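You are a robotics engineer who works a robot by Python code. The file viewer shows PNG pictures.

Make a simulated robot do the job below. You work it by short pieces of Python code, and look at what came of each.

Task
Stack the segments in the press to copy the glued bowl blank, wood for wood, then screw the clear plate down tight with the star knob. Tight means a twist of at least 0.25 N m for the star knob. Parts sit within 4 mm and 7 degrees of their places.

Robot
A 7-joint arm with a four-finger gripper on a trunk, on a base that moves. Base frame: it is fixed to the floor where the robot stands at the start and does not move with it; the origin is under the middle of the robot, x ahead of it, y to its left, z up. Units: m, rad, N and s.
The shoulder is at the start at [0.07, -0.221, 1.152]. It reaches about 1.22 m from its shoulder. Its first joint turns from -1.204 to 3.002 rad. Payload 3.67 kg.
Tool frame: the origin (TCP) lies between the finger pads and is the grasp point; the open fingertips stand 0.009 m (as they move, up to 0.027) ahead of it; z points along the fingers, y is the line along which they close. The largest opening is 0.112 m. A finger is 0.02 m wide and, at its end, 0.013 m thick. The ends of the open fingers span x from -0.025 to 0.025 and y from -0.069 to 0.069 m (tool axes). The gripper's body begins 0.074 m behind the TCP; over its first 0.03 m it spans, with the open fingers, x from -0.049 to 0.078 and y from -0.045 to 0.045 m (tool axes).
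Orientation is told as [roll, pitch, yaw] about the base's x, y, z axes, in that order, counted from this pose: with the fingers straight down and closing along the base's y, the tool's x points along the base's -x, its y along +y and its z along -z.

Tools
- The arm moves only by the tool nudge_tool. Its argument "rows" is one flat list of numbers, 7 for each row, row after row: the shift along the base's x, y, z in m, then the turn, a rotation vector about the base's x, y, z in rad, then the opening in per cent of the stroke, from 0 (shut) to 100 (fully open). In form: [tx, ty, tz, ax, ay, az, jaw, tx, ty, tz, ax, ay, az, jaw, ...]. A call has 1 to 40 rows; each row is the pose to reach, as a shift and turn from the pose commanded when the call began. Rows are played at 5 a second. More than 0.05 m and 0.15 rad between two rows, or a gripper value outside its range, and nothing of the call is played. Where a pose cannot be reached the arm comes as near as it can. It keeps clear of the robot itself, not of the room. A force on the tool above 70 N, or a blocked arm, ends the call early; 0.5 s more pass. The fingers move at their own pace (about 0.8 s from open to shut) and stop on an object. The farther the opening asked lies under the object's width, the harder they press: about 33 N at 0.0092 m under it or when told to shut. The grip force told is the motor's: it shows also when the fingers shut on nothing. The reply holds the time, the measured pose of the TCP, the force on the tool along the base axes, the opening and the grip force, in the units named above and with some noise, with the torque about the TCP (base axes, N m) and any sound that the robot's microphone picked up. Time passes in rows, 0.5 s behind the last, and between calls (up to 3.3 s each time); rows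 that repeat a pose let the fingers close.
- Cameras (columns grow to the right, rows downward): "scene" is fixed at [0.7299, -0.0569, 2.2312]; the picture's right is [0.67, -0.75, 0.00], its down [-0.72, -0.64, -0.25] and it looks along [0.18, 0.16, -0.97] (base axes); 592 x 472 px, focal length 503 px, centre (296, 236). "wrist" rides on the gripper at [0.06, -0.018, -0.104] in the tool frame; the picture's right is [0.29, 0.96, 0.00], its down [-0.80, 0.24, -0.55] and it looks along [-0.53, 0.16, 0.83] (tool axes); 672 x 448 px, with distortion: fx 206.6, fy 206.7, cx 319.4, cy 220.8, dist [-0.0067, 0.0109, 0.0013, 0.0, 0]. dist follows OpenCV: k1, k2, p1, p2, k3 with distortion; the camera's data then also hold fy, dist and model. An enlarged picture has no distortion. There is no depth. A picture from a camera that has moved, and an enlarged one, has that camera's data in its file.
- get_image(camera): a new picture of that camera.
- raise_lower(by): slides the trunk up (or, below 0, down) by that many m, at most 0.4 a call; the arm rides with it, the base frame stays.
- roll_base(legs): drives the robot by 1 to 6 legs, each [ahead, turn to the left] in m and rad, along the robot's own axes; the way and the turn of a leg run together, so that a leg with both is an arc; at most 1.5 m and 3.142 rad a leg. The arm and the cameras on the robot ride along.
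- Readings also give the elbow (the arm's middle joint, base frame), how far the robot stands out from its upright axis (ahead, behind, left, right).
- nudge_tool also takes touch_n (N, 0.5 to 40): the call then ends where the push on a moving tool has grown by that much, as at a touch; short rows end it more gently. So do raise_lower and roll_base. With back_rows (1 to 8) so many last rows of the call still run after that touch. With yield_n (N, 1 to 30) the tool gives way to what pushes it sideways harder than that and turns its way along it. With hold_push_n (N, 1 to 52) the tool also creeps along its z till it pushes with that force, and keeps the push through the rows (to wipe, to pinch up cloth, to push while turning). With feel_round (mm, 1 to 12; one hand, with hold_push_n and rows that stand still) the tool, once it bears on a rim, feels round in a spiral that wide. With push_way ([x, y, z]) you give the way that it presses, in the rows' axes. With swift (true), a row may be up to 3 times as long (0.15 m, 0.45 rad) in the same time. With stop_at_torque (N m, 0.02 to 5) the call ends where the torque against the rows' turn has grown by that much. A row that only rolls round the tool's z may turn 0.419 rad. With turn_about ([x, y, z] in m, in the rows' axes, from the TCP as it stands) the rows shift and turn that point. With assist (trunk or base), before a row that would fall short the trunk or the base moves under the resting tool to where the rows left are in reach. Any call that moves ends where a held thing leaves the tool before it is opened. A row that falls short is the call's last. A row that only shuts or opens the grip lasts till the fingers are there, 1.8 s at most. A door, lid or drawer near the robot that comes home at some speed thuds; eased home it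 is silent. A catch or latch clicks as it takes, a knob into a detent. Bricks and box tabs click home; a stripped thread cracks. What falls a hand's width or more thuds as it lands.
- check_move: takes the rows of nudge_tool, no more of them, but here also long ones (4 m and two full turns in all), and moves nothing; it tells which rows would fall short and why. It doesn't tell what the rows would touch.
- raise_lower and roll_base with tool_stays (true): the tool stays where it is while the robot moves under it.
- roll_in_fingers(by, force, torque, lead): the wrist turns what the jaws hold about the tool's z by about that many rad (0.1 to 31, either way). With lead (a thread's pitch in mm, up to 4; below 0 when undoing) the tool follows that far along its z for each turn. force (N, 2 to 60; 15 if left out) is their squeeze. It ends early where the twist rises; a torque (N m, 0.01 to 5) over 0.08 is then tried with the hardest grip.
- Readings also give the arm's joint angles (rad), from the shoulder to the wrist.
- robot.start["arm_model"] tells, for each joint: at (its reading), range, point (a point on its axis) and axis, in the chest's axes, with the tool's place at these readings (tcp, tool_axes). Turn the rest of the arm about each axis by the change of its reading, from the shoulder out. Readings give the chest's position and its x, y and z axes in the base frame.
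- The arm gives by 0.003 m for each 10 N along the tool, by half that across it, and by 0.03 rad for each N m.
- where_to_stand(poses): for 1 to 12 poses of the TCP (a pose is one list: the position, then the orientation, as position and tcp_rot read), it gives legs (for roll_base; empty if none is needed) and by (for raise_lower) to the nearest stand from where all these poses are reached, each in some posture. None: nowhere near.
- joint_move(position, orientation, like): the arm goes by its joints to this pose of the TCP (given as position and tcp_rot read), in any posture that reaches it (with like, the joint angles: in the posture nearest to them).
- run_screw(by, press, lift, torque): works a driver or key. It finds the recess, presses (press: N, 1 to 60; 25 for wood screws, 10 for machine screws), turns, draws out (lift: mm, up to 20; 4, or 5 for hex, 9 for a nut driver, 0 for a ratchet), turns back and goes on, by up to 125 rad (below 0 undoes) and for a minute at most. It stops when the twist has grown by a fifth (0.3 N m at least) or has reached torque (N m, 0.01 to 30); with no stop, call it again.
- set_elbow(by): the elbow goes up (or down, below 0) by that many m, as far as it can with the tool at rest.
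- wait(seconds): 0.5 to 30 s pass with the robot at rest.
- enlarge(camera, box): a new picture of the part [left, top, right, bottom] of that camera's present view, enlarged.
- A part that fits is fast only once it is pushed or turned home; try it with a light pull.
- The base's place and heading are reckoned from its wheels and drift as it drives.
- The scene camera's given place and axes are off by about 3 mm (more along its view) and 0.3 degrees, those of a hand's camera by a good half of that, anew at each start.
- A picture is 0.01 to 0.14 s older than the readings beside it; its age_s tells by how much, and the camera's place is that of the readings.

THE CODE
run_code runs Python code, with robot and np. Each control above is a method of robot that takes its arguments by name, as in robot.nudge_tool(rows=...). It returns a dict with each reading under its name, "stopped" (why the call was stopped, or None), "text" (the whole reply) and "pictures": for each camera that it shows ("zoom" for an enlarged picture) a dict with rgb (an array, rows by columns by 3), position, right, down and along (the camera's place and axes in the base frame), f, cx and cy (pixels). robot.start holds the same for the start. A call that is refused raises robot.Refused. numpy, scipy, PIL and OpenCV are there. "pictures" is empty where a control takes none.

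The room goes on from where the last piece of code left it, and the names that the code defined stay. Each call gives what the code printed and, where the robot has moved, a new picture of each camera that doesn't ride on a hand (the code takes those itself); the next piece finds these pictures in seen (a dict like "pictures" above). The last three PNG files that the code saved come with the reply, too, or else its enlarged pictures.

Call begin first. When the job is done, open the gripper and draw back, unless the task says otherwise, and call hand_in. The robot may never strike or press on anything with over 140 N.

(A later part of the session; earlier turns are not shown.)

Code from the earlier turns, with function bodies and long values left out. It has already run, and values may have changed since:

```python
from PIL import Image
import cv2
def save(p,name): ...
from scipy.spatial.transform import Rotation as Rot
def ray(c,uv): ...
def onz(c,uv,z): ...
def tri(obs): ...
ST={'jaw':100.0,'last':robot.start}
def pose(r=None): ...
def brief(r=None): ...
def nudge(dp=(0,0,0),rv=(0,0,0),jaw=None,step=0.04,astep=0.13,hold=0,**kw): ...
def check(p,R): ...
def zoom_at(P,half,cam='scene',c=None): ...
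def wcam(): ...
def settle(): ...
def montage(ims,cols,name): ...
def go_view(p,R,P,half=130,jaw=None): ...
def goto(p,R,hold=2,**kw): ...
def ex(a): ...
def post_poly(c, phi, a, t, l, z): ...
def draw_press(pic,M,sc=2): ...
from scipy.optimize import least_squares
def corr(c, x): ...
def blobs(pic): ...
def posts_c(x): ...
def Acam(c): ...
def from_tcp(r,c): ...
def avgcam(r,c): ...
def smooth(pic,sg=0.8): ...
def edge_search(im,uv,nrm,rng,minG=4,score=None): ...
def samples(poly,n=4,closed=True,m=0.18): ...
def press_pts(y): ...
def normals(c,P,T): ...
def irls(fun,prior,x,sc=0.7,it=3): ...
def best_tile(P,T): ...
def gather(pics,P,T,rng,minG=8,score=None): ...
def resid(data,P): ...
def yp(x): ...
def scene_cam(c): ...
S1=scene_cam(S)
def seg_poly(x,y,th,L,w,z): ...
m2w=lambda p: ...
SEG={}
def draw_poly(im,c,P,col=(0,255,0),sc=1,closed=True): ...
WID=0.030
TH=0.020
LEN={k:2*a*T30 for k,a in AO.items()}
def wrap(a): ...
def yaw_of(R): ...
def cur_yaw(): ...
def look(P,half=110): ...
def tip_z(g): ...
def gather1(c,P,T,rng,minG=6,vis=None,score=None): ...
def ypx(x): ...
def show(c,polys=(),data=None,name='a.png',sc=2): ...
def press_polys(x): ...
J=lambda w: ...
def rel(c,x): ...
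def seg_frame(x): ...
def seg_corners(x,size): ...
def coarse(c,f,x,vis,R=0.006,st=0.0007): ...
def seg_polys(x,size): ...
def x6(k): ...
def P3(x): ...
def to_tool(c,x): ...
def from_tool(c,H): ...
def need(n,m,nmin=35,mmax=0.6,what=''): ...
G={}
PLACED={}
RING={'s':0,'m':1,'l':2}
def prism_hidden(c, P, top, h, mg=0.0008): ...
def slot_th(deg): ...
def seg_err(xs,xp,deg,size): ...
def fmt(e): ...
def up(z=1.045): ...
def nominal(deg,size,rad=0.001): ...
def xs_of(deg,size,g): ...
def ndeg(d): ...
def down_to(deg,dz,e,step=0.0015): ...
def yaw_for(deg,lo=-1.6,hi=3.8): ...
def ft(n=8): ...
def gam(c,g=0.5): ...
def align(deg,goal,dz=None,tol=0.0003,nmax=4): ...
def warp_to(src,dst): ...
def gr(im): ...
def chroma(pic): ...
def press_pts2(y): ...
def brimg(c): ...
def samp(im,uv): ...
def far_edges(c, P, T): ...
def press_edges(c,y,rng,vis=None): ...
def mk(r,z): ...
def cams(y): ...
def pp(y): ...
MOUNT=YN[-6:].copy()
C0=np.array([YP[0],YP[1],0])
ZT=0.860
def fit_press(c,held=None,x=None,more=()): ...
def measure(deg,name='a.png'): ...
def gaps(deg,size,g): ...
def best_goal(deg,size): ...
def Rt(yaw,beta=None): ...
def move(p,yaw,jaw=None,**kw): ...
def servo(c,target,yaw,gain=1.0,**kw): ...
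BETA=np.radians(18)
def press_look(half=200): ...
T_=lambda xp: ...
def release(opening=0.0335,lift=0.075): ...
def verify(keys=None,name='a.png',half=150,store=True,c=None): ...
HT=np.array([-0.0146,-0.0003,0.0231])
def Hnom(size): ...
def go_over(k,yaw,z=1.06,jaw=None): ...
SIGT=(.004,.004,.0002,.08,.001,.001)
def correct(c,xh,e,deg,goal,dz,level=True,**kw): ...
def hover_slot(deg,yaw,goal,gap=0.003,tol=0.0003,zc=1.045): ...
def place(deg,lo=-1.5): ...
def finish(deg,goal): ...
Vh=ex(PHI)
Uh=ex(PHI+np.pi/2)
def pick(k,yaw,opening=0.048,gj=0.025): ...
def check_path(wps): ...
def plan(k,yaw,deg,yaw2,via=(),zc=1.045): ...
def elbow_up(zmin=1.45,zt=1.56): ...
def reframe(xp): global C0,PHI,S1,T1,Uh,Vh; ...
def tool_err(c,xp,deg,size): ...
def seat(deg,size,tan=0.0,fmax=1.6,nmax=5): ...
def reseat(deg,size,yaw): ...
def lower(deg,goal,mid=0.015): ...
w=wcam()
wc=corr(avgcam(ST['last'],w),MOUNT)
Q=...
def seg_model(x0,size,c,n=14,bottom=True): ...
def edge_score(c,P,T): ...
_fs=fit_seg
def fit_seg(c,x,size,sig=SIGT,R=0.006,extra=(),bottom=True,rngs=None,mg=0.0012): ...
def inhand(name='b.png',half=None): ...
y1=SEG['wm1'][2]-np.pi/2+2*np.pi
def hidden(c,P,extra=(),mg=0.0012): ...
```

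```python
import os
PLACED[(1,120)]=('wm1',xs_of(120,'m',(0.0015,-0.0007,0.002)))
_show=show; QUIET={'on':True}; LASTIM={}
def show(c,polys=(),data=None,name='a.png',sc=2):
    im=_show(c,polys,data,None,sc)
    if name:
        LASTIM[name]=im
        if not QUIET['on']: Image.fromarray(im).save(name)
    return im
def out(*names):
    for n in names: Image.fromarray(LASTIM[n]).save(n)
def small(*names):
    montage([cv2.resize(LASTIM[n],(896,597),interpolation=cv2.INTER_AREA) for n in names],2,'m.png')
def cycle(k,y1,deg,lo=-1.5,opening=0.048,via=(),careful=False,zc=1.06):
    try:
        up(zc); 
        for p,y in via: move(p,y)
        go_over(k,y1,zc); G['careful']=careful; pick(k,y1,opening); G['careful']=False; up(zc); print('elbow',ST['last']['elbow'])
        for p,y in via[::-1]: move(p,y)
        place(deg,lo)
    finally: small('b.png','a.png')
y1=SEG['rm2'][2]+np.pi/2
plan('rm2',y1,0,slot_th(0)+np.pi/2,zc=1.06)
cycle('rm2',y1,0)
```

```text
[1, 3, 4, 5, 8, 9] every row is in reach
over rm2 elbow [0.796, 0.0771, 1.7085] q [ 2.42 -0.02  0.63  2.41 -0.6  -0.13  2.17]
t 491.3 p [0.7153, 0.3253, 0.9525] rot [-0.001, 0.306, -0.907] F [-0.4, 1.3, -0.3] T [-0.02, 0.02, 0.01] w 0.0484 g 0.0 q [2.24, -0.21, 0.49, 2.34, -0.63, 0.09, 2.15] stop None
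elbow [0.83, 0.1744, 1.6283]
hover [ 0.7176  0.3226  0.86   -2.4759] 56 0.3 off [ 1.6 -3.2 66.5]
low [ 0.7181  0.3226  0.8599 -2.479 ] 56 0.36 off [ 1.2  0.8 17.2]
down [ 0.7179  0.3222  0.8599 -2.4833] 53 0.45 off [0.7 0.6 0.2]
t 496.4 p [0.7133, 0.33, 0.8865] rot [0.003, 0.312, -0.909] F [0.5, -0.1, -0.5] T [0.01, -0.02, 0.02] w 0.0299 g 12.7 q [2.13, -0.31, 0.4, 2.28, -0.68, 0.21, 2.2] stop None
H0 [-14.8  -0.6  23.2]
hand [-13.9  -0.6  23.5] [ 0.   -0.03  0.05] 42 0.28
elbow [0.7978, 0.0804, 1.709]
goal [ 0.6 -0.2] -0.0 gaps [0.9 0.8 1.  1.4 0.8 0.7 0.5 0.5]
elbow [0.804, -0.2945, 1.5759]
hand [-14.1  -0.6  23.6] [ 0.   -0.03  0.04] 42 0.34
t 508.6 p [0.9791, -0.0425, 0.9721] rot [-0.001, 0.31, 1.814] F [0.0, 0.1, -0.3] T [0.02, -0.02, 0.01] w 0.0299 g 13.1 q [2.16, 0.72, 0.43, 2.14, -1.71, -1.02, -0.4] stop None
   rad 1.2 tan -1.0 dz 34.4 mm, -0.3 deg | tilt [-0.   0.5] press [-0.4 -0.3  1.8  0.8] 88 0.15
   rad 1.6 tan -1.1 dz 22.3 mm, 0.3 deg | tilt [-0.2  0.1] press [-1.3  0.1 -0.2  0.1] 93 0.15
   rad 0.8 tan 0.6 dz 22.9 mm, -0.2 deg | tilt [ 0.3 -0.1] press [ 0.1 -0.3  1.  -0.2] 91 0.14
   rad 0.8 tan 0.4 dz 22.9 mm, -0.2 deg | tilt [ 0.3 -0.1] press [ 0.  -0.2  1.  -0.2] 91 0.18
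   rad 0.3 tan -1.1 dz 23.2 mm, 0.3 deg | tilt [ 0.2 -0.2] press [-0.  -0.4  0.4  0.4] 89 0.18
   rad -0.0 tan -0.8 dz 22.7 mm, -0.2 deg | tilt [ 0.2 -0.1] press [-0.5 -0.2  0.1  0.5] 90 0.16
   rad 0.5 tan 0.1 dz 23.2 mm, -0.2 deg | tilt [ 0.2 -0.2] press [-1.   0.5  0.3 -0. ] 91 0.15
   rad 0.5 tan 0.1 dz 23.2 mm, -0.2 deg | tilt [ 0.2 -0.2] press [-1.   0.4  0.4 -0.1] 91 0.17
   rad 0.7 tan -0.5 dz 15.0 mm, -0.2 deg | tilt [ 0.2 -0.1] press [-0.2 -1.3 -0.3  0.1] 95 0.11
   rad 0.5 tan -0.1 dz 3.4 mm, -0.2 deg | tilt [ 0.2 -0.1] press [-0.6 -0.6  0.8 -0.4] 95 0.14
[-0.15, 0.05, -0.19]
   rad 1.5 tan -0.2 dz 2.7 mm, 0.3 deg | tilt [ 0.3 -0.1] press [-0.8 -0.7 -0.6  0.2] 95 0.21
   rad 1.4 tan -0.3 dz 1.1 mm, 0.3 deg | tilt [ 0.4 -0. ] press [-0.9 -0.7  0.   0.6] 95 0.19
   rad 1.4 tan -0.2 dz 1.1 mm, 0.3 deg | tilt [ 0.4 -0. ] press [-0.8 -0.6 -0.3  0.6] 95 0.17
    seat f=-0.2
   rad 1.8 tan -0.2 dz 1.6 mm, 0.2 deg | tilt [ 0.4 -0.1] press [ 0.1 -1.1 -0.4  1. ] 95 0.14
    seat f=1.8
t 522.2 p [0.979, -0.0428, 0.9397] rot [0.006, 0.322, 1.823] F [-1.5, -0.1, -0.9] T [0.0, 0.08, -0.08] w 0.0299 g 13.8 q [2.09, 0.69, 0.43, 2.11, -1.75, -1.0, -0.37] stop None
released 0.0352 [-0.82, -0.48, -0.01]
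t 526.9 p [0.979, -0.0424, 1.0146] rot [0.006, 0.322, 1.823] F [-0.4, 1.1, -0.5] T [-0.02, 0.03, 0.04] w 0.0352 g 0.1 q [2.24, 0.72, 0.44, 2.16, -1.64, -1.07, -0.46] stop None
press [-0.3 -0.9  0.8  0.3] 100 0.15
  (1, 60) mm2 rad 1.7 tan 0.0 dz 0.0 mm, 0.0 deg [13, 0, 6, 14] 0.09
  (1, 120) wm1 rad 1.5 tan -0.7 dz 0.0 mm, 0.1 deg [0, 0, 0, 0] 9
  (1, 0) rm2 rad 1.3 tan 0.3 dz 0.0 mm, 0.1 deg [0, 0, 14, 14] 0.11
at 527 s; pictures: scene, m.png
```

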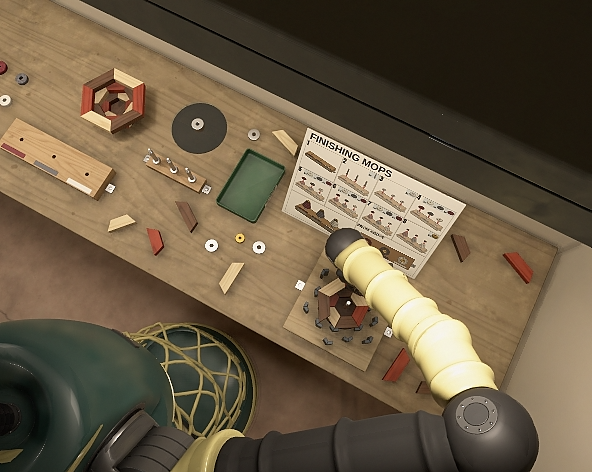

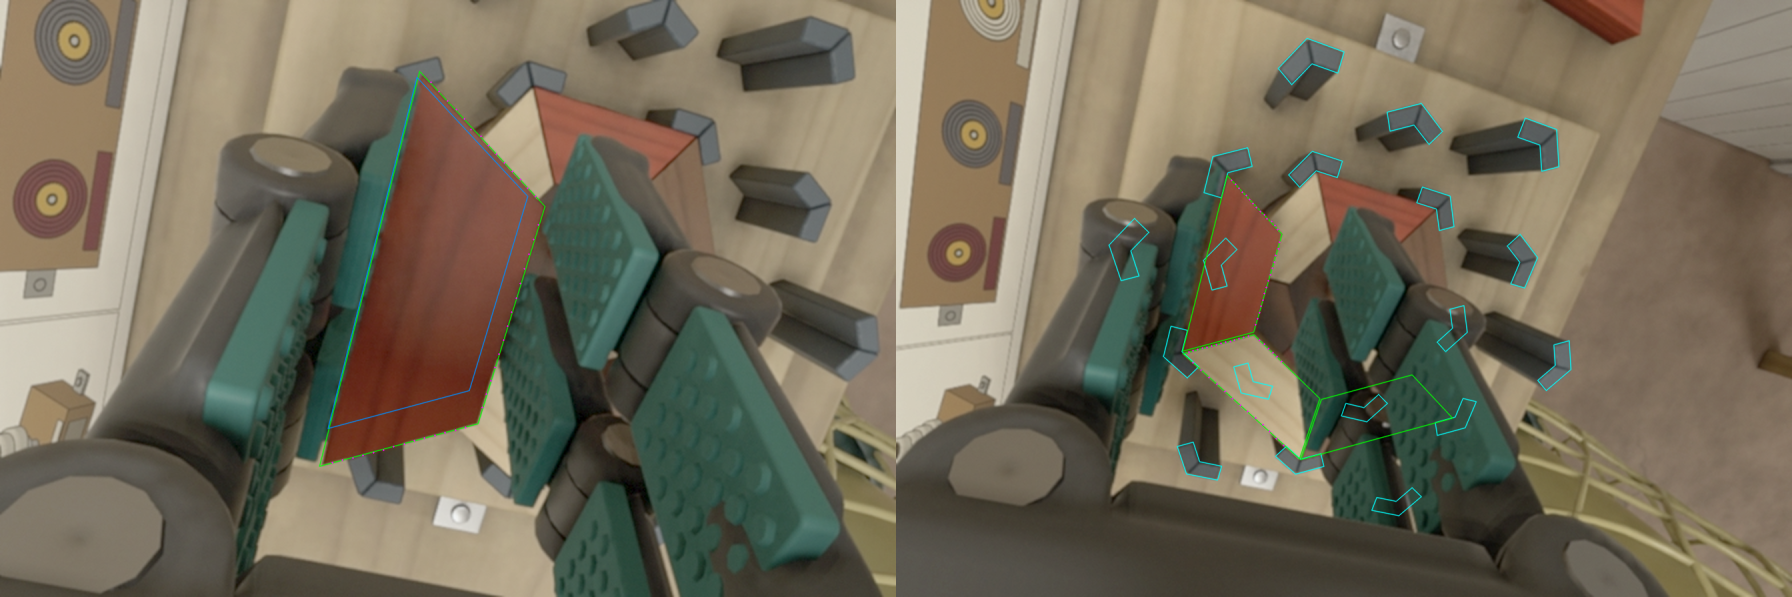

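```python
y1=SEG['wm2'][2]+np.pi/2-2*np.pi; print(y1)
up(1.06); move([1.02,-0.26,1.06],0.0)
def uv_(u,v,z): return Uh*u+Vh*v+[0,0,z]
move(uv_(-0.56,1.12,1.04),y1,jaw=J(0.044)); brief(); print(ST['last']['elbow'])
w=wcam(); wc=corr(avgcam(ST['last'],w),MOUNT); save(w,'a.png')
p,R=pose(); z=zoom_at(p-0.1*R[:,2],55,'scene',S1); zc=scene_cam(z)
def box_polys(p,R,lo,hi,col):
    return [(np.array([p+R@np.array(q) for q in[(lo[0],lo[1],z_),(hi[0],lo[1],z_),(hi[0],hi[1],z_),(lo[0],hi[1],z_)]]),col) for z_ in(lo[2],hi[2])]
Image.fromarray(_show(zc,box_polys(p,R,(0.045,-0.04,-0.14),(0.085,0.005,-0.10),(0,255,0)),None,None)).save('b.png')
```

```text
-2.115278971748012
t 536.3 p [1.2212, -0.2732, 1.0409] rot [-0.004, 0.314, -2.118] F [-0.6, -0.1, -0.2] T [0.03, 0.02, 0.01] w 0.0446 g 0.0 q [2.24, 0.83, 0.14, 1.38, -0.42, -0.75, 1.95] stop None
[0.7938, -0.3393, 1.5294]
at 536 s; pictures: scene, a.png, b.png
```

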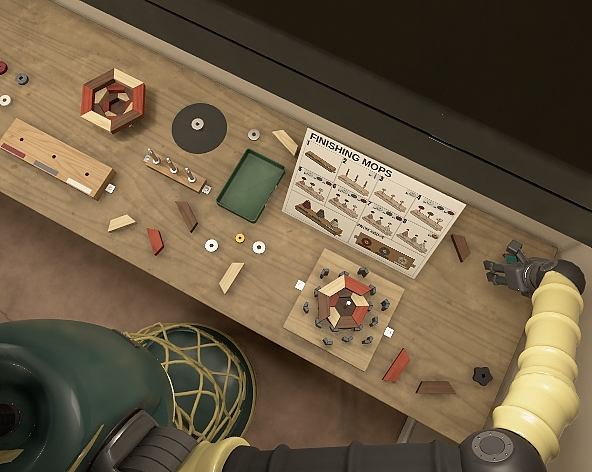

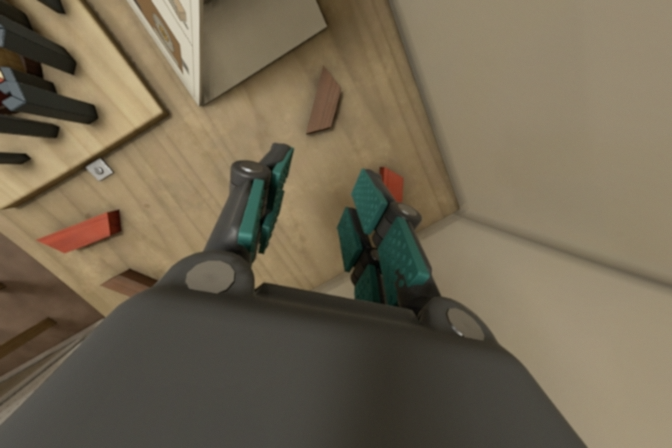

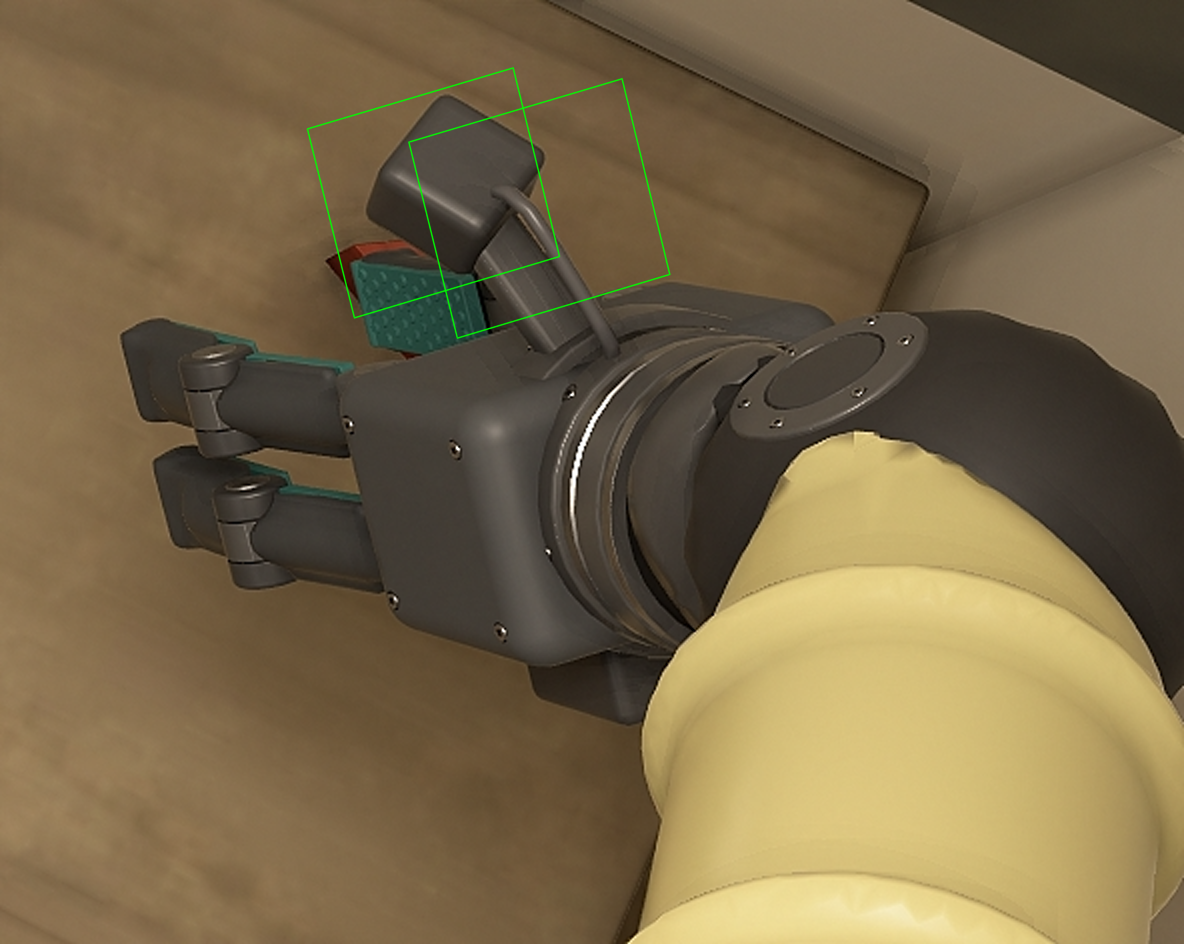

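```python
Q=onz(wc,[[203,106],[327,27]],0.843); print('foot u',Q@Uh,'v',Q@Vh)
print(tri([(wc,(200,105)),(S1,(415.5,279))]))
# sign's right edge: top corner from the scene ray at the foot's u
d=ray(S1,(466.5,204))[0]; o=S1['position']; uS=(Q@Uh).mean(); t=(uS-o@Uh)/(d@Uh); top=o+d*t; print('top corner',top,top@Vh)
xs=x6('wm2'); R=Rt(y1,BETA); tc=P3(xs)-R@HT
pts={'cam':[(0.083,-0.035,-0.105),(0.083,-0.035,-0.13),(0.083,0,-0.105)],'body':[(0.03,-0.045,-0.074),(0.03,-0.045,-0.13)],'knuckle':[(0.027,-0.044,-0.023)],'tip':[(0.026,-0.036,0.027)]}
for k_,L in pts.items():
    for q in L:
        P=tc+R@np.array(q); print(k_,'clear of sign plane',round(uS-P@Uh,4),'v',round(P@Vh,3),'z',round(P[2],3))
print('wrist',(tc-R[:,2]*0.22)@Uh,(tc-R[:,2]*0.22)@Vh)
```

```text
foot u [-0.4092 -0.4093] v [1.0483 1.2361]
(array([ 1.1152, -0.1435,  0.8501]), [array([-0. ,  0.5]), array([-0.1, -0.2])])
top corner [ 1.2682 -0.1047  1.0905] 1.2048984507148635
cam clear of sign plane 0.0151 v 1.203 z 1.012
cam clear of sign plane 0.0206 v 1.198 z 1.036
cam clear of sign plane 0.04 v 1.228 z 1.012
body clear of sign plane 0.0368 v 1.167 z 0.966
body clear of sign plane 0.049 v 1.155 z 1.019
knuckle clear of sign plane 0.0284 v 1.177 z 0.917
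tip clear of sign plane 0.0239 v 1.193 z 0.869
wrist -0.5298513905527785 1.1466014451166264
at 536 s; pictures: none, as the robot has not moved
```

```python
try:
    ST['beta']=BETA
    move(tc+[0,0,0.075]-Uh*0.02,y1,step=0.02); G['careful']=True
    pick('wm2',y1,0.044); G['careful']=False
    p,_=pose(); move(p-Uh*0.03+[0,0,0.02],y1,step=0.015)
    move(uv_(-0.55,1.10,1.06),y1); move([1.02,-0.24,1.06],-0.5); print(ST['last']['elbow'])
    place(-60)
finally: small('b.png','a.png')
```

```text
t 539.9 p [1.2766, -0.1784, 0.9516] rot [0.004, 0.312, -2.113] F [0.0, 0.0, -0.3] T [0.02, 0.02, -0.01] w 0.0446 g 0.1 q [1.98, 0.69, 0.27, 1.26, -0.34, -0.65, 1.97] stop None
elbow [0.8714, -0.2688, 1.4683]
hover [ 1.2716 -0.1819  0.86    2.5977] 56 0.15 off [ 0.6 -2.8 64.9]
low [ 1.2723 -0.1819  0.8598  2.6008] 53 0.21 off [-0.1 -0.8 17.8]
down [ 1.2717 -0.1817  0.8597  2.6042] 50 0.21 off [-0.2 -0.1  0.6]
t 544.9 p [1.2743, -0.1749, 0.8864] rot [-0.003, 0.315, -2.107] F [-0.4, -0.9, 1.2] T [-0.01, 0.03, 0.0] w 0.0298 g 13.2 q [1.86, 0.69, 0.33, 1.2, -0.33, -0.62, 1.93] stop None
H0 [-14.6  -0.6  23.7]
hand [-14.4  -0.6  23.9] [-0.    0.06  0.08] 38 0.26
[0.7016, -0.4143, 1.5324]
goal [0.4 0.1] 0.0 gaps [1.1 1.2 1.4 1.2 1.1 1.  0.7 0.7]
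elbow [0.7784, -0.3304, 1.5675]
hand [-14.5  -0.6  23.9] [-0.    0.05  0.11] 38 0.32
t 559.7 p [0.954, -0.0956, 0.9734] rot [-0.002, 0.313, 0.77] F [-0.1, 0.6, -0.1] T [0.01, 0.0, 0.03] w 0.0298 g 13.7 q [2.21, 0.79, 0.35, 2.04, -1.33, -1.04, 0.22] stop None
   rad 1.9 tan 0.3 dz 35.4 mm, -0.1 deg | tilt [-0.1  0.1] press [-2.1 -0.1  1.2  0.2] 86 0.12
   rad 0.0 tan 0.4 dz 22.5 mm, -0.1 deg | tilt [-0.  0.] press [-1.4 -0.7  1.   0.6] 86 0.14
   rad 0.6 tan 0.4 dz 23.2 mm, -0.1 deg | tilt [-0.   0.1] press [-1.5 -0.7  1.2  1. ] 86 0.15
   rad 0.6 tan 0.3 dz 23.1 mm, -0.1 deg | tilt [-0.   0.1] press [-1.4 -0.7  1.4  1.1] 86 0.16
   rad 0.3 tan 0.8 dz 20.8 mm, -0.1 deg | tilt [-0.1 -0. ] press [-0.8 -0.   1.3  0.4] 86 0.11
   touch [0.2, -0.4, -0.5]
   rad -0.1 tan 0.5 dz 19.7 mm, -0.1 deg | tilt [-0.1 -0. ] press [-1.1 -0.4  0.3 -0. ] 86 0.12
   touch [-1.1, -0.7, -0.5]
   rad -0.6 tan 0.7 dz 19.2 mm, -0.1 deg | tilt [-0.2 -0. ] press [-0.8  0.2  0.9 -0.1] 86 0.14
   touch [1.0, -0.6, 0.5]
Traceback (most recent call last):
  File "code73", line 8, in <module>
    place(-60)
    ~~~~~^^^^^
  File "code52", line 77, in place
    return finish(deg,goal)
  File "code52", line 79, in finish
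    size=G['size']; e=lower(deg,goal)
                      ~~~~~^^^^^^^^^^
  File "code64", line 6, in lower
    if not ok: raise RuntimeError('blocked on the way in')
               ^^^^^^^^^^^^^^^^^^^^^^^^^^^^^^^^^^^^^^^^^^^
RuntimeError: blocked on the way in
at 566 s; pictures: scene, m.png
```

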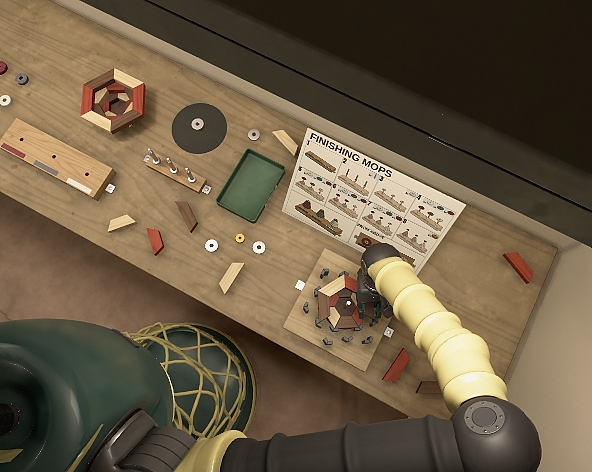

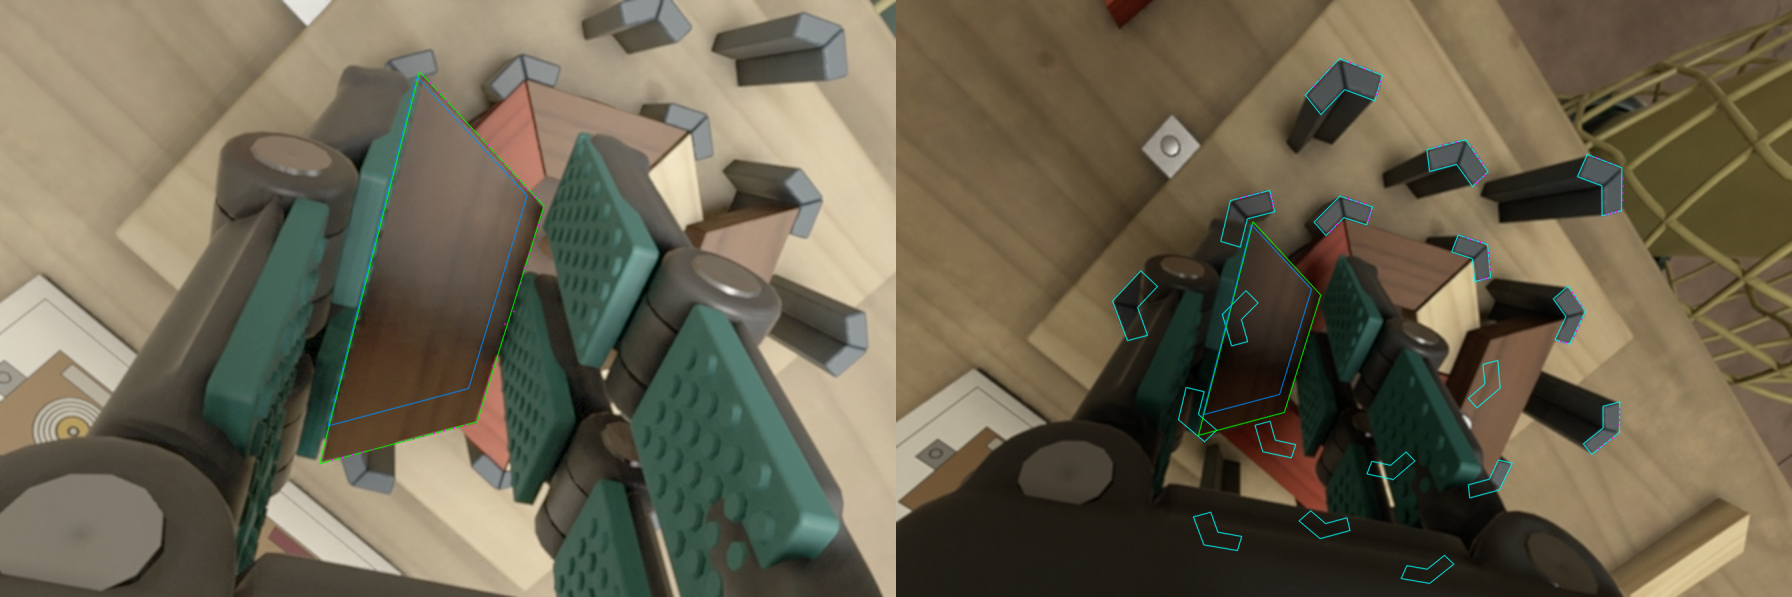

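```python
def best_goal(deg,size):
    g0=gaps(deg,size,(0,0,0)); A=np.array([(gaps(deg,size,e*1e-4)-g0)/1e-4 for e in np.eye(3)]).T
    bias=np.zeros(8)
    for s,sl in((1,slice(4,6)),(-1,slice(6,8))):
        if (RING[size],ndeg(deg+60*s)) not in PLACED: bias[sl]=0.0008
    f=lambda g:np.r_[np.exp(-(g0+bias+A@g)/0.0004/2),g[2]*15]
    g=least_squares(f,[0.001,0,0],x_scale=[1e-3,1e-3,1e-2]).x
    print('goal',(g[:2]*1000).round(1),np.degrees(g[2]).round(1),'gaps',(gaps(deg,size,g)*1000).round(1)); return tuple(g)
def real_gap(deg,size,e):
    g=gaps(deg,size,(e[0],e[1],e[3]))
    for s,sl in((1,slice(4,6)),(-1,slice(6,8))):
        if (RING[size],ndeg(deg+60*s)) not in PLACED: g[sl]=1
    return g.min()
def step_corr(c,xh,e,deg,goal,dz,gain=0.75,rot=True,**kw):
    th=slot_th(deg)
    dC=(ex(th)*(goal[0]-e[0])+ex(th+np.pi/2)*(goal[1]-e[1]))*gain+[0,0,dz]
    da=goal[2]-e[3]; Rr=Rot.from_rotvec([0,0,da*0.6 if rot and abs(da)>0.004 else 0]).as_matrix()
    arm=P3(xh)-c['tp']; r=nudge(dC-(Rr@arm-arm),Rot.from_matrix(Rr).as_rotvec(),hold=2,**kw); cur_yaw(); return r
def insert(deg,goal,tries=4):
    size=G['size']; z0=0.021 if size!='l' or any((2,ndeg(deg+60*s)) in PLACED for s in(1,-1)) else 0.021
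    want=min(0.00045,0.6*real_gap(deg,size,(goal[0],goal[1],0,goal[2])))
    for tr in range(tries):
        c,xh,xp,e=measure(deg)
        if e[2]<z0+0.005:
            nudge([0,0,z0+0.008-e[2]],step=0.003,hold=2); c,xh,xp,e=measure(deg)
        while e[2]>z0+0.0022:
            step_corr(c,xh,e,deg,goal,max(-0.0015 if e[2]<z0+0.006 else -0.003,z0+0.0012-e[2])); c,xh,xp,e=measure(deg)
        for i in range(2):
            if real_gap(deg,size,e)>=want: break
            step_corr(c,xh,e,deg,goal,-0.0002,0.5,False); c,xh,xp,e=measure(deg)
        print('  gap %.2f'%(real_gap(deg,size,e)*1000))
        if real_gap(deg,size,e)<0.0001 and tr<tries-1: continue
        ok=True
        for i in range(3):
            r=step_corr(c,xh,e,deg,goal,-0.0017,0.4,False,step=0.0009,touch_n=4.5); c,xh,xp,e=measure(deg)
            if r['stopped'] or r.get('mean force',[0,0,0])[2]>2.2: print('   touch',r['force']); ok=False; break
        if ok: return c,xh,e
        nudge([0,0,0.005],step=0.002,hold=2); inhand()
    raise RuntimeError('no way in')
def lower(deg,goal):
    size=G['size']; both=all((RING[size],ndeg(deg+60*s)) in PLACED for s in(1,-1))
    c,xh,e=insert(deg,goal)
    r=nudge([0,0,0.0035-e[2]],step=0.002,touch_n=6,hold=2); c,xh,xp,e=measure(deg)
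    if r['stopped']: raise RuntimeError('blocked lower down '+str(r['force']))
    if not both and max(abs(e[0]-0.0012),abs(e[1]))>0.0004:
        r=correct(c,xh,e,deg,(0.0012,0,0),0,level=False); print(r['mean force']); c,xh,xp,e=measure(deg)
    r=nudge([0,0,-e[2]-0.002],step=0.0007,touch_n=3,hold=2); c,xh,xp,e=measure(deg)
    if abs(e[2])>0.0025: raise RuntimeError('not down')
    if not both:
        th=slot_th(deg); nudge([0,0,0.0003],hold=1)
        for i in range(4):
            r=nudge(ex(th)*0.0005,hold=3); f=-np.array(r['mean force'])@ex(th); c,xh,xp,e=measure(deg); print('    seat f=%.1f'%f)
            if f>1.3 or e[0]>0.0019: break
    brief()
    return e
def hover_slot(deg,yaw,goal,zc=1.055):
    size=G['size']; th=slot_th(deg)
    R=Rt(yaw); Bn=R@G['H'][1][:,0]; assert Bn@ex(th)>0.98,(Bn,ex(th))
    tgt=P3(xs_of(deg,size,goal))+[0,0,TH]-R@G['H'][0]
    move([tgt[0],tgt[1],zc],yaw); elbow_up(); print('elbow',ST['last']['elbow'])
    inhand('b.png')
    r=move(tgt+[0,0,0.018]+ex(th)*0.001,yaw,step=0.012,touch_n=7)
    if r['stopped']: raise RuntimeError(r['text'])
    c,xh,xp,e=measure(deg); correct(c,xh,e,deg,goal,TH+0.011-e[2],level=True,step=0.005)
_ms=measure
def measure(deg,name='a.png'):
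    size=G['size']; p,R=pose()
    c=look((C0+[0,0,0.89])*0.5+0.5*(p+R@G['H'][0])+R@[0.025,0,0],200 if size=='s' else 230)
    xh=from_tool(c,G['H']); xp,n,m,data=fit_press(c,xh)
    show(c,press_polys(xp)+seg_polys(xh,size),data,name); need(n,m,25,0.5,'press')
    e=seg_err(xh,xp,deg,size); print('   [%.1f %.1f %.1f %.1f|%d]'%(e[0]*1e3,e[1]*1e3,e[2]*1e3,np.degrees(e[3]),n),end='')
    return c,xh,xp,e
try:
    nudge([0,0,0.010],step=0.003,hold=2); inhand()
    goal=best_goal(-60,'m')
    finish(-60,goal)
finally: small('b.png','a.png')
```

```text
hand [-15.   -0.5  23.4] [ 0.   -0.08 -0.02] 39 1.23
Traceback (most recent call last):
  File "code74", line 75, in <module>
    nudge([0,0,0.010],step=0.003,hold=2); inhand()
                                          ~~~~~~^^
  File "code68", line 39, in inhand
    show(gam(c,0.6),seg_polys(from_tool(c,H),size),data,name); need(n,m,12,1.2,'hand'); G['H']=H
                                                               ~~~~^^^^^^^^^^^^^^^^^^^
  File "code31", line 5, in need
    if not(n>=nmin and m<=mmax): raise RuntimeError('poor fit %s n=%d m=%.2f'%(what,n,m))
                                 ^^^^^^^^^^^^^^^^^^^^^^^^^^^^^^^^^^^^^^^^^^^^^^^^^^^^^^^^
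RuntimeError: poor fit hand n=39 m=1.23
at 567 s; pictures: scene, m.png
```

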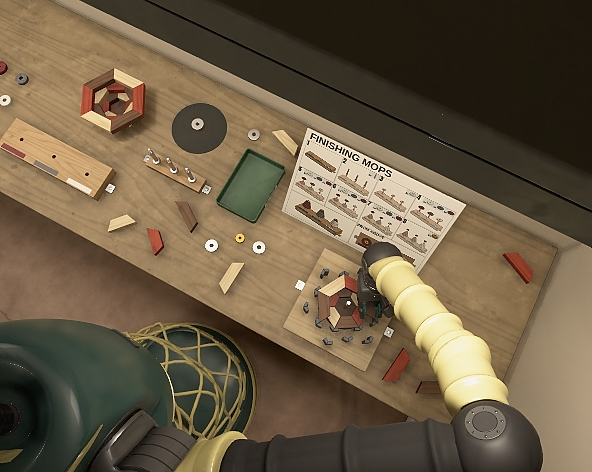

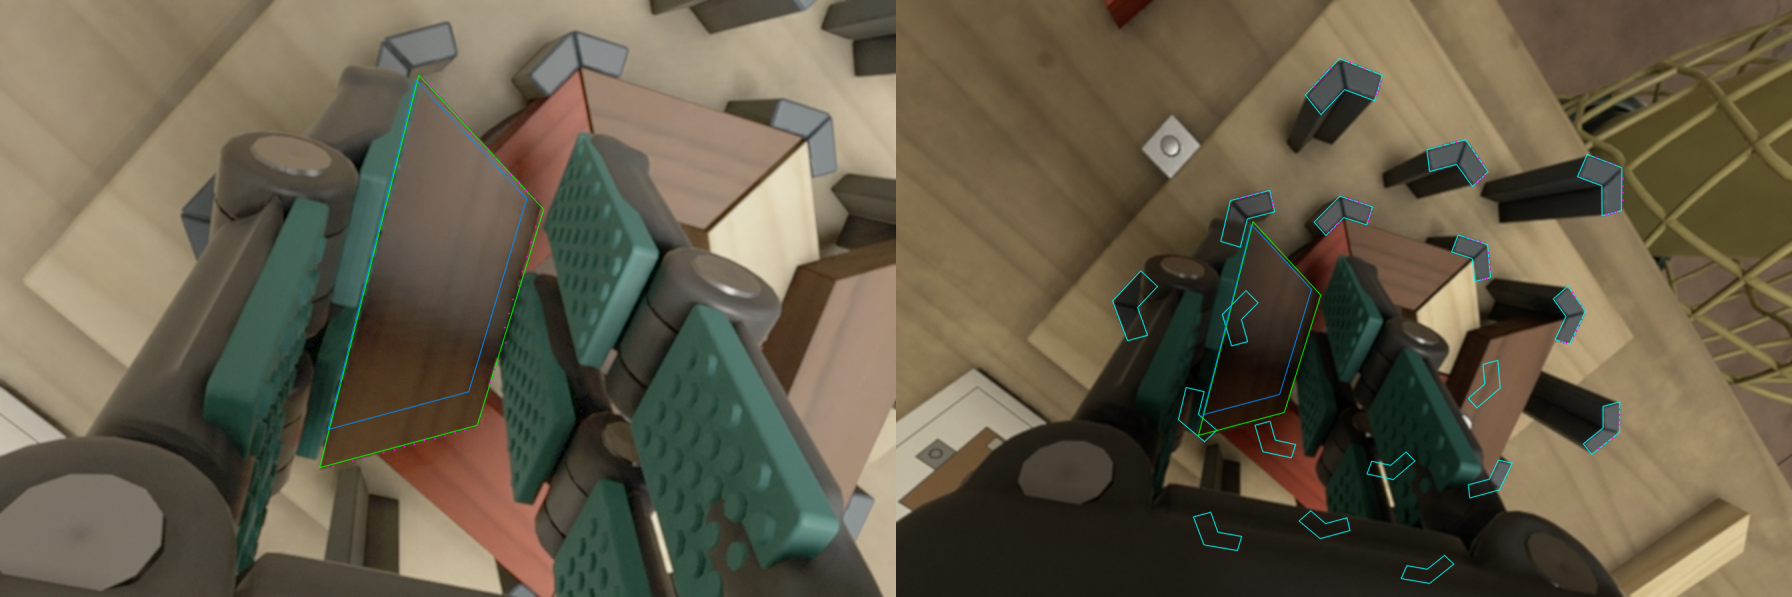

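```python
def set_down(xy,yaw):
    up(1.06); R=Rt(yaw); t=np.array([xy[0],xy[1],ZT])-R@G['H'][0]
    move([t[0],t[1],1.06],yaw); move(t+[0,0,0.012],yaw,step=0.025)
    r=nudge([0,0,-0.014],step=0.001,touch_n=3,hold=2); brief()
    c=look(P3([xy[0],xy[1],ZT]),130); xh=from_tool(c,G['H'])
    nudge(jaw=J(0.044),hold=2); nudge([0,0,0.04],step=0.008,hold=2)
    SEG[G['k']]=np.array([xh[0],xh[1],xh[3]])
yy=slot_th(-60)+np.pi/2
try:
    set_down((1.05,-0.27),yy)
    pick('wm2',yy,0.046); up(1.06)
    place(-60)
finally: small('b.png','a.png')
```

```text
t 575.9 p [1.0441, -0.2731, 0.8867] rot [-0.001, 0.309, 0.77] F [0.1, 1.0, -0.8] T [0.02, -0.01, -0.02] w 0.0298 g 12.9 q [2.05, 0.91, 0.3, 1.66, -1.31, -1.0, -0.17] stop stopped in row 15: the force on the tool changed by as much as was asked; the commanded pose now lies on the row's line, as far along as the tool got
t 580.0 p [1.0448, -0.2742, 0.9497] rot [0.003, 0.318, 0.771] F [0.2, 0.1, 0.0] T [0.0, 0.01, -0.01] w 0.0459 g 0.1 q [2.18, 0.93, 0.27, 1.71, -1.3, -1.1, -0.18] stop None
elbow [0.7785, -0.3767, 1.4921]
hover [ 1.0508 -0.2688  0.8601 -0.8036] 56 0.35 off [-1.  -1.3 62.9]
low [ 1.0498 -0.2673  0.8601 -0.8107] 55 0.3 off [ 0.2 -0.8 18.9]
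down [ 1.0505 -0.2681  0.8596 -0.8051] 55 0.42 off [-0.2  0.3 -0.2]
t 584.9 p [1.0452, -0.2729, 0.8841] rot [-0.004, 0.31, 0.752] F [-1.1, 0.2, -0.1] T [0.04, 0.01, 0.02] w 0.03 g 14.2 q [2.05, 0.91, 0.3, 1.66, -1.31, -1.0, -0.15] stop None
H0 [-14.4  -0.6  23. ]
hand [-14.6  -0.5  22.8] [ 0.   -0.06 -0.07] 39 0.28
goal [ 0.2 -0.1] -0.0 gaps [1.3 1.3 1.3 1.5 1.2 1.1 0.4 0.4]
elbow [0.7725, -0.3307, 1.5781]
hand [-14.5  -0.5  22.8] [ 0.01 -0.09 -0.1 ] 41 0.49
   [1.8 1.6 37.9 0.3|86]   [-0.3 0.3 31.6 0.3|86]   [0.1 0.3 28.2 -0.2|86]   [0.6 -0.6 25.5 -0.2|86]   [0.6 0.2 23.6 -0.2|86]   [-0.1 -0.1 22.3 -0.2|86]  gap 0.97
   [0.8 -0.3 20.6 -0.2|86]   [0.3 0.6 18.9 -0.2|86]   [-0.4 -0.5 17.0 -0.2|89]   [-0.1 -0.4 3.5 -0.2|89][-0.06, 0.17, 0.06]
   [1.2 0.3 3.5 0.3|90]   [0.9 -0.1 0.8 0.3|90]   [1.4 0.1 1.1 0.1|89]    seat f=1.5
t 608.6 p [0.9551, -0.0968, 0.9377] rot [0.0, 0.308, 0.767] F [-0.7, 2.3, 0.4] T [0.05, 0.05, -0.06] w 0.03 g 13.9 q [2.15, 0.76, 0.33, 2.02, -1.35, -0.98, 0.24] stop None
released 0.035 [0.14, 0.32, 0.02]
t 613.1 p [0.9547, -0.0937, 1.0125] rot [0.0, 0.308, 0.767] F [-0.2, -0.2, -0.1] T [0.03, 0.01, 0.01] w 0.035 g 0.0 q [2.3, 0.79, 0.32, 2.06, -1.28, -1.08, 0.2] stop None
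press [-1.2  0.3 -1.   0.4] 99 0.12
  (1, 60) mm2 rad 1.7 tan 0.1 dz 0.0 mm, 0.1 deg [0, 0, 0, 0] 9
  (1, 120) wm1 rad 1.6 tan -0.5 dz 0.0 mm, 0.4 deg [4, 12, 0, 0] 0.08
  (1, 0) rm2 rad 1.5 tan 1.0 dz -0.0 mm, 0.1 deg [13, 0, 6, 14] 0.07
  (1, -60) wm2 rad 1.3 tan 0.4 dz 0.0 mm, 0.6 deg [0, 0, 14, 14] 0.16
at 613 s; pictures: scene, m.png
```

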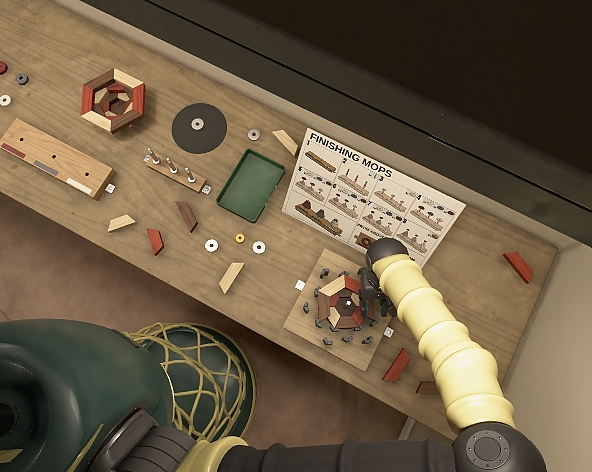

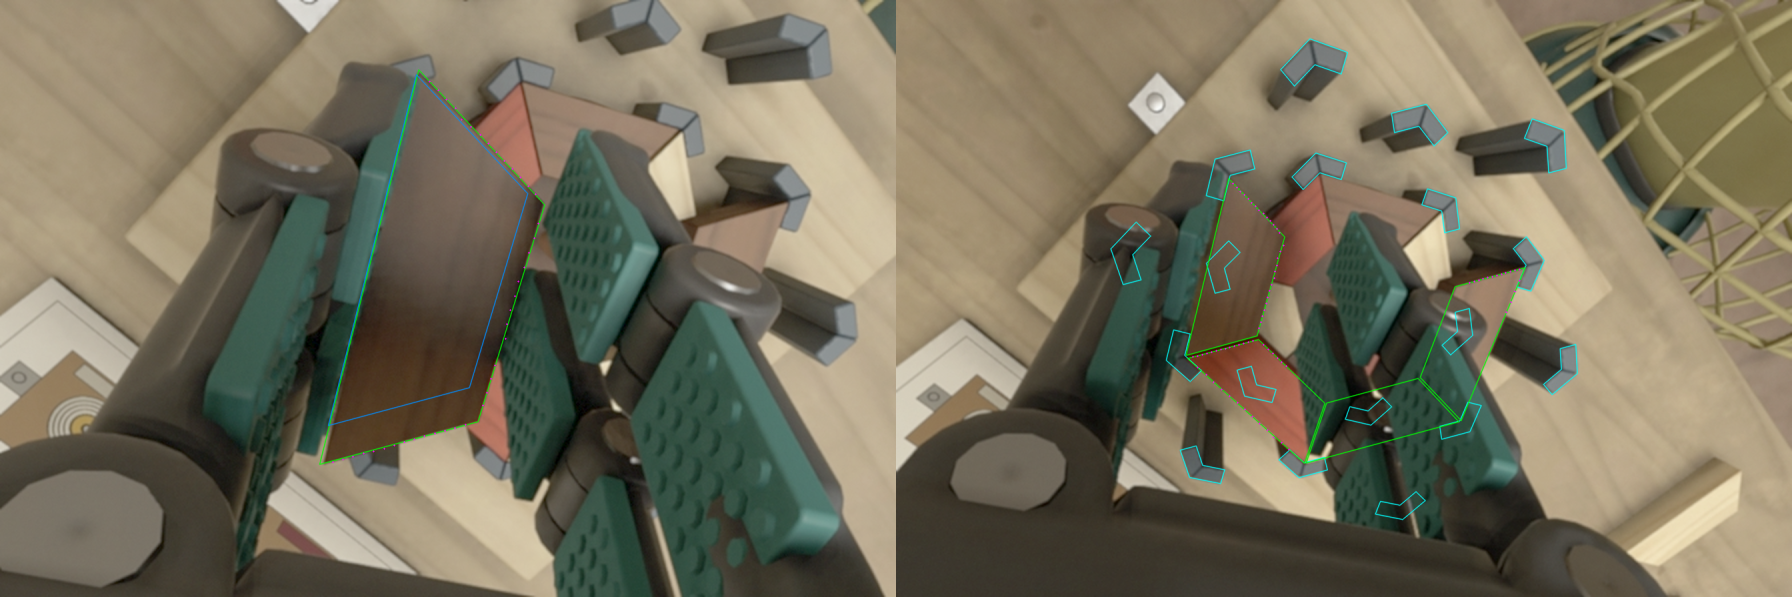

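```python
y1=SEG['rm1'][2]-np.pi/2
plan('rm1',y1,180,slot_th(180)-np.pi/2,via=[([0.87,0.2,1.06],1.2)],zc=1.06)
cycle('rm1',y1,180,via=[([0.87,0.2,1.06],1.2)])
```

```text
[1, 2, 3, 4, 5, 6, 7] every row is in reach
over rm1 elbow [0.8574, 0.1788, 1.588] q [ 2.12 -0.18  1.03  1.97 -0.91 -1.04  0.74]
t 620.9 p [0.707, 0.4627, 0.9509] rot [0.0, 0.313, 1.088] F [0.1, -0.7, -0.4] T [0.01, 0.01, -0.01] w 0.0481 g 0.0 q [1.96, -0.26, 0.91, 1.92, -1.05, -0.94, 0.8] stop None
elbow [0.8787, 0.218, 1.5093]
hover [0.7087 0.4692 0.8599 2.6476] 58 0.22 off [ 1.7 -1.1 64. ]
low [0.7092 0.4679 0.8601 2.6483] 58 0.28 off [-0.1  0.2 18.3]
down [0.7091 0.4683 0.8598 2.6501] 65 0.32 off [0.2 0.1 0.3]
t 626.0 p [0.7062, 0.4621, 0.8856] rot [0.0, 0.312, 1.07] F [0.0, 0.3, 0.4] T [-0.03, 0.01, 0.01] w 0.0299 g 12.7 q [1.8, -0.24, 0.89, 1.87, -1.21, -0.98, 0.88] stop None
H0 [-14.5  -0.6  23.4]
hand [-15.2  -0.5  23.2] [ 0.   -0.06 -0.17] 51 0.19
elbow [0.8931, 0.1542, 1.5386]
goal [ 0.1 -0.1] -0.0 gaps [1.4 1.4 1.4 1.5 0.5 0.5 1.3 1.3]
elbow [0.7425, -0.3839, 1.5439]
hand [-15.3  -0.5  23.3] [ 0.01  0.06 -0.11] 51 0.33
   [-0.3 1.2 37.3 0.1|82]   [-0.5 -0.4 31.4 0.2|74]   [-0.1 -0.2 28.1 0.1|73]   [0.0 0.1 25.0 0.1|73]   [0.2 -0.2 23.3 0.1|76]   [0.3 0.1 22.1 0.2|79]  gap 1.06
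   [0.7 -0.2 20.6 0.2|76]   [0.5 0.3 19.3 0.2|76]   [0.3 0.6 17.0 0.2|72]   [0.6 0.2 3.9 0.2|71][0.11, -0.09, -0.22]
   [0.6 0.2 3.9 0.2|71]   [0.7 -0.1 0.3 0.2|70]   [1.1 0.2 0.3 0.2|75]    seat f=-0.1
   [1.3 -0.0 0.3 0.1|75]    seat f=-0.0
   [1.4 -0.1 0.4 0.1|75]    seat f=0.6
   [1.6 -0.0 0.4 -0.1|76]    seat f=3.7
t 654.5 p [0.8658, -0.0696, 0.9372] rot [-0.002, 0.312, 1.808] F [4.7, 2.1, 1.0] T [0.01, -0.12, -0.05] w 0.0299 g 12.7 q [2.09, 0.89, 0.42, 2.35, -1.97, -1.14, -0.22] stop None
released 0.0351 [0.44, -0.18, 0.36]
t 659.5 p [0.8656, -0.0712, 1.0126] rot [0.003, 0.314, 1.813] F [-0.2, 0.7, -1.0] T [0.03, 0.01, -0.01] w 0.0351 g 0.0 q [2.27, 0.93, 0.42, 2.41, -1.83, -1.21, -0.32] stop None
press [-0.5 -0.1 -0.1  0.2] 101 0.16
  (1, 60) mm2 rad 1.7 tan -0.0 dz 0.0 mm, 0.0 deg [3, 0, 0, 14] 0.01
  (1, 120) wm1 rad 1.5 tan 1.0 dz -0.0 mm, 0.3 deg [6, 14, 0, 0] 0.08
  (1, 0) rm2 rad 1.4 tan 1.1 dz 0.1 mm, 0.3 deg [14, 14, 14, 14] 0.44
  (1, -60) wm2 rad 1.4 tan -0.0 dz -0.0 mm, 0.4 deg [13, 0, 14, 14] 0.09
  (1, -180) rm1 rad 1.4 tan -0.4 dz -0.0 mm, 0.1 deg [14, 14, 0, 0] 0.27
at 660 s; pictures: scene, m.png
```

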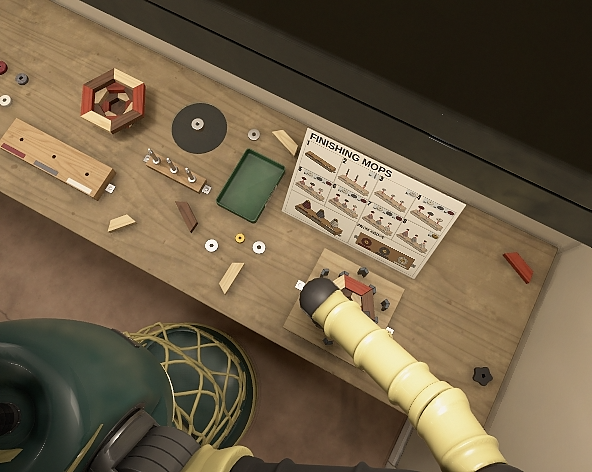

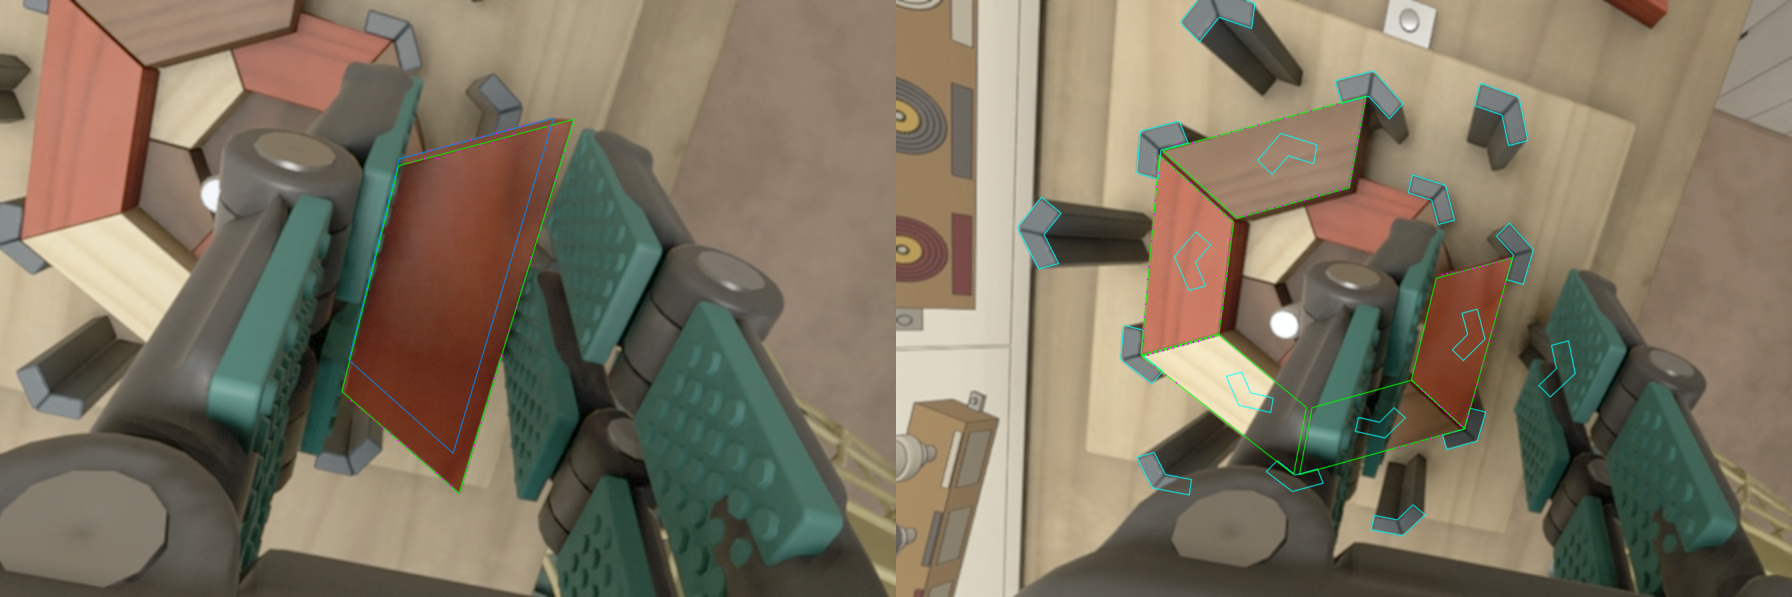

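```python
y1=SEG['mm1'][2]+np.pi/2
via=[([0.87,0.2,1.06],0.3)]
plan('mm1',y1,-120,slot_th(-120)+np.pi/2,via=via,zc=1.06)
cycle('mm1',y1,-120,via=via)
```

```text
[1, 4, 5, 6, 7, 8, 9] every row is in reach
over mm1 elbow [0.8374, 0.209, 1.5943] q [ 2.15 -0.24  1.02  1.92 -0.74 -0.58  2.14]
t 668.0 p [0.6724, 0.5826, 0.9522] rot [-0.003, 0.311, -0.475] F [0.2, -0.4, 0.2] T [-0.02, -0.01, 0.01] w 0.0483 g 0.1 q [2.02, -0.34, 0.89, 1.86, -0.85, -0.47, 2.18] stop None
elbow [0.8459, 0.2563, 1.5255]
hover [ 0.6785  0.58    0.86   -2.0467] 56 0.22 off [ 0.7 -1.  66. ]
low [ 0.6785  0.5797  0.8599 -2.0477] 56 0.18 off [ 0.2 -1.  18.5]
down [ 0.6787  0.5797  0.8598 -2.048 ] 56 0.23 off [-0.6  0.1  0.1]
t 673.1 p [0.672, 0.5835, 0.8864] rot [0.0, 0.321, -0.483] F [0.3, -0.5, -0.3] T [0.0, -0.03, 0.01] w 0.03 g 13.2 q [1.79, -0.29, 0.9, 1.81, -1.2, -0.56, 2.39] stop None
H0 [-15.4  -0.6  22.9]
hand [-15.3  -0.6  22.9] [ 0.01 -0.04 -0.1 ] 41 0.23
elbow [0.8847, 0.18, 1.528]
goal [ 0.3 -0.1] 0.0 gaps [1.1 1.2 1.2 1.5 1.2 0.9 1.1 1.1]
elbow -> [0.7066, -0.4042, 1.5555] [ 2.5   0.98  0.21  2.14 -1.06 -1.06  1.  ]
elbow [0.7066, -0.4042, 1.5555]
hand [-15.3  -0.6  22.9] [ 0.   -0.05 -0.04] 42 0.25
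   [1.4 2.0 38.9 0.2|62]   [0.1 0.3 31.0 -0.3|63]   [0.7 0.2 28.0 0.2|63]   [-0.2 0.2 24.5 0.3|63]   [0.2 0.2 23.5 0.2|63]   [0.4 -0.5 22.0 0.2|63]  gap 0.80
   [0.5 -0.5 20.5 0.3|63]   [0.5 -0.3 19.2 0.2|65]   touch [0.4, -0.2, 3.0]
hand [-15.3  -0.6  23.1] [-0.    0.09  0.05] 42 0.29
   [0.2 -0.4 22.4 0.2|63]   [0.4 -0.6 29.6 0.1|63]   [0.1 0.0 26.4 0.1|63]   [0.6 0.5 24.7 0.2|63]   [0.5 -0.2 23.0 0.1|63]  gap 0.92
   [-0.4 -0.4 21.3 0.1|63]   [0.8 -0.4 19.8 0.2|65]   [0.1 -0.2 19.1 0.2|65]   touch [-0.4, -0.7, 2.7]
hand [-15.3  -0.6  23.1] [-0.    0.09  0.05] 42 0.33
   [0.6 -0.6 23.0 0.1|63]   [0.4 -0.2 29.0 0.1|63]   [0.6 0.3 26.4 0.1|63]   [-0.5 -0.2 24.3 0.1|63]   [0.1 -0.3 23.2 0.1|63]   [0.5 -0.4 22.0 0.1|63]  gap 0.87
   [1.0 0.0 20.5 0.2|64]   [1.0 -0.6 19.2 0.2|66]   [0.8 0.1 18.4 0.1|65]   touch [-0.5, -1.2, 3.2]
hand [-15.3  -0.6  23.1] [-0.    0.09  0.05] 42 0.34
   [0.4 0.5 22.3 0.2|63]   [0.6 0.4 28.7 0.1|63]   [0.6 -0.7 26.0 0.1|63]   [0.2 -0.1 24.5 0.2|63]   [0.1 -0.4 22.8 0.2|63]  gap 0.78
   [-0.0 0.0 21.1 0.2|63]   [0.2 -0.0 19.2 0.1|65]   [0.2 -0.4 18.7 0.2|65]   touch [0.5, -0.4, 3.2]
hand [-15.3  -0.6  23.2] [-0.    0.1   0.04] 42 0.39
Traceback (most recent call last):
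  File "code52", line 77, in place
    return finish(deg,goal)
  File "code52", line 79, in finish
    size=G['size']; e=lower(deg,goal)
                      ~~~~~^^^^^^^^^^
  File "code74", line 43, in lower
    c,xh,e=insert(deg,goal)
           ~~~~~~^^^^^^^^^^
  File "code74", line 40, in insert
    raise RuntimeError('no way in')
RuntimeError: no way in
at 719 s; pictures: scene, m.png
```

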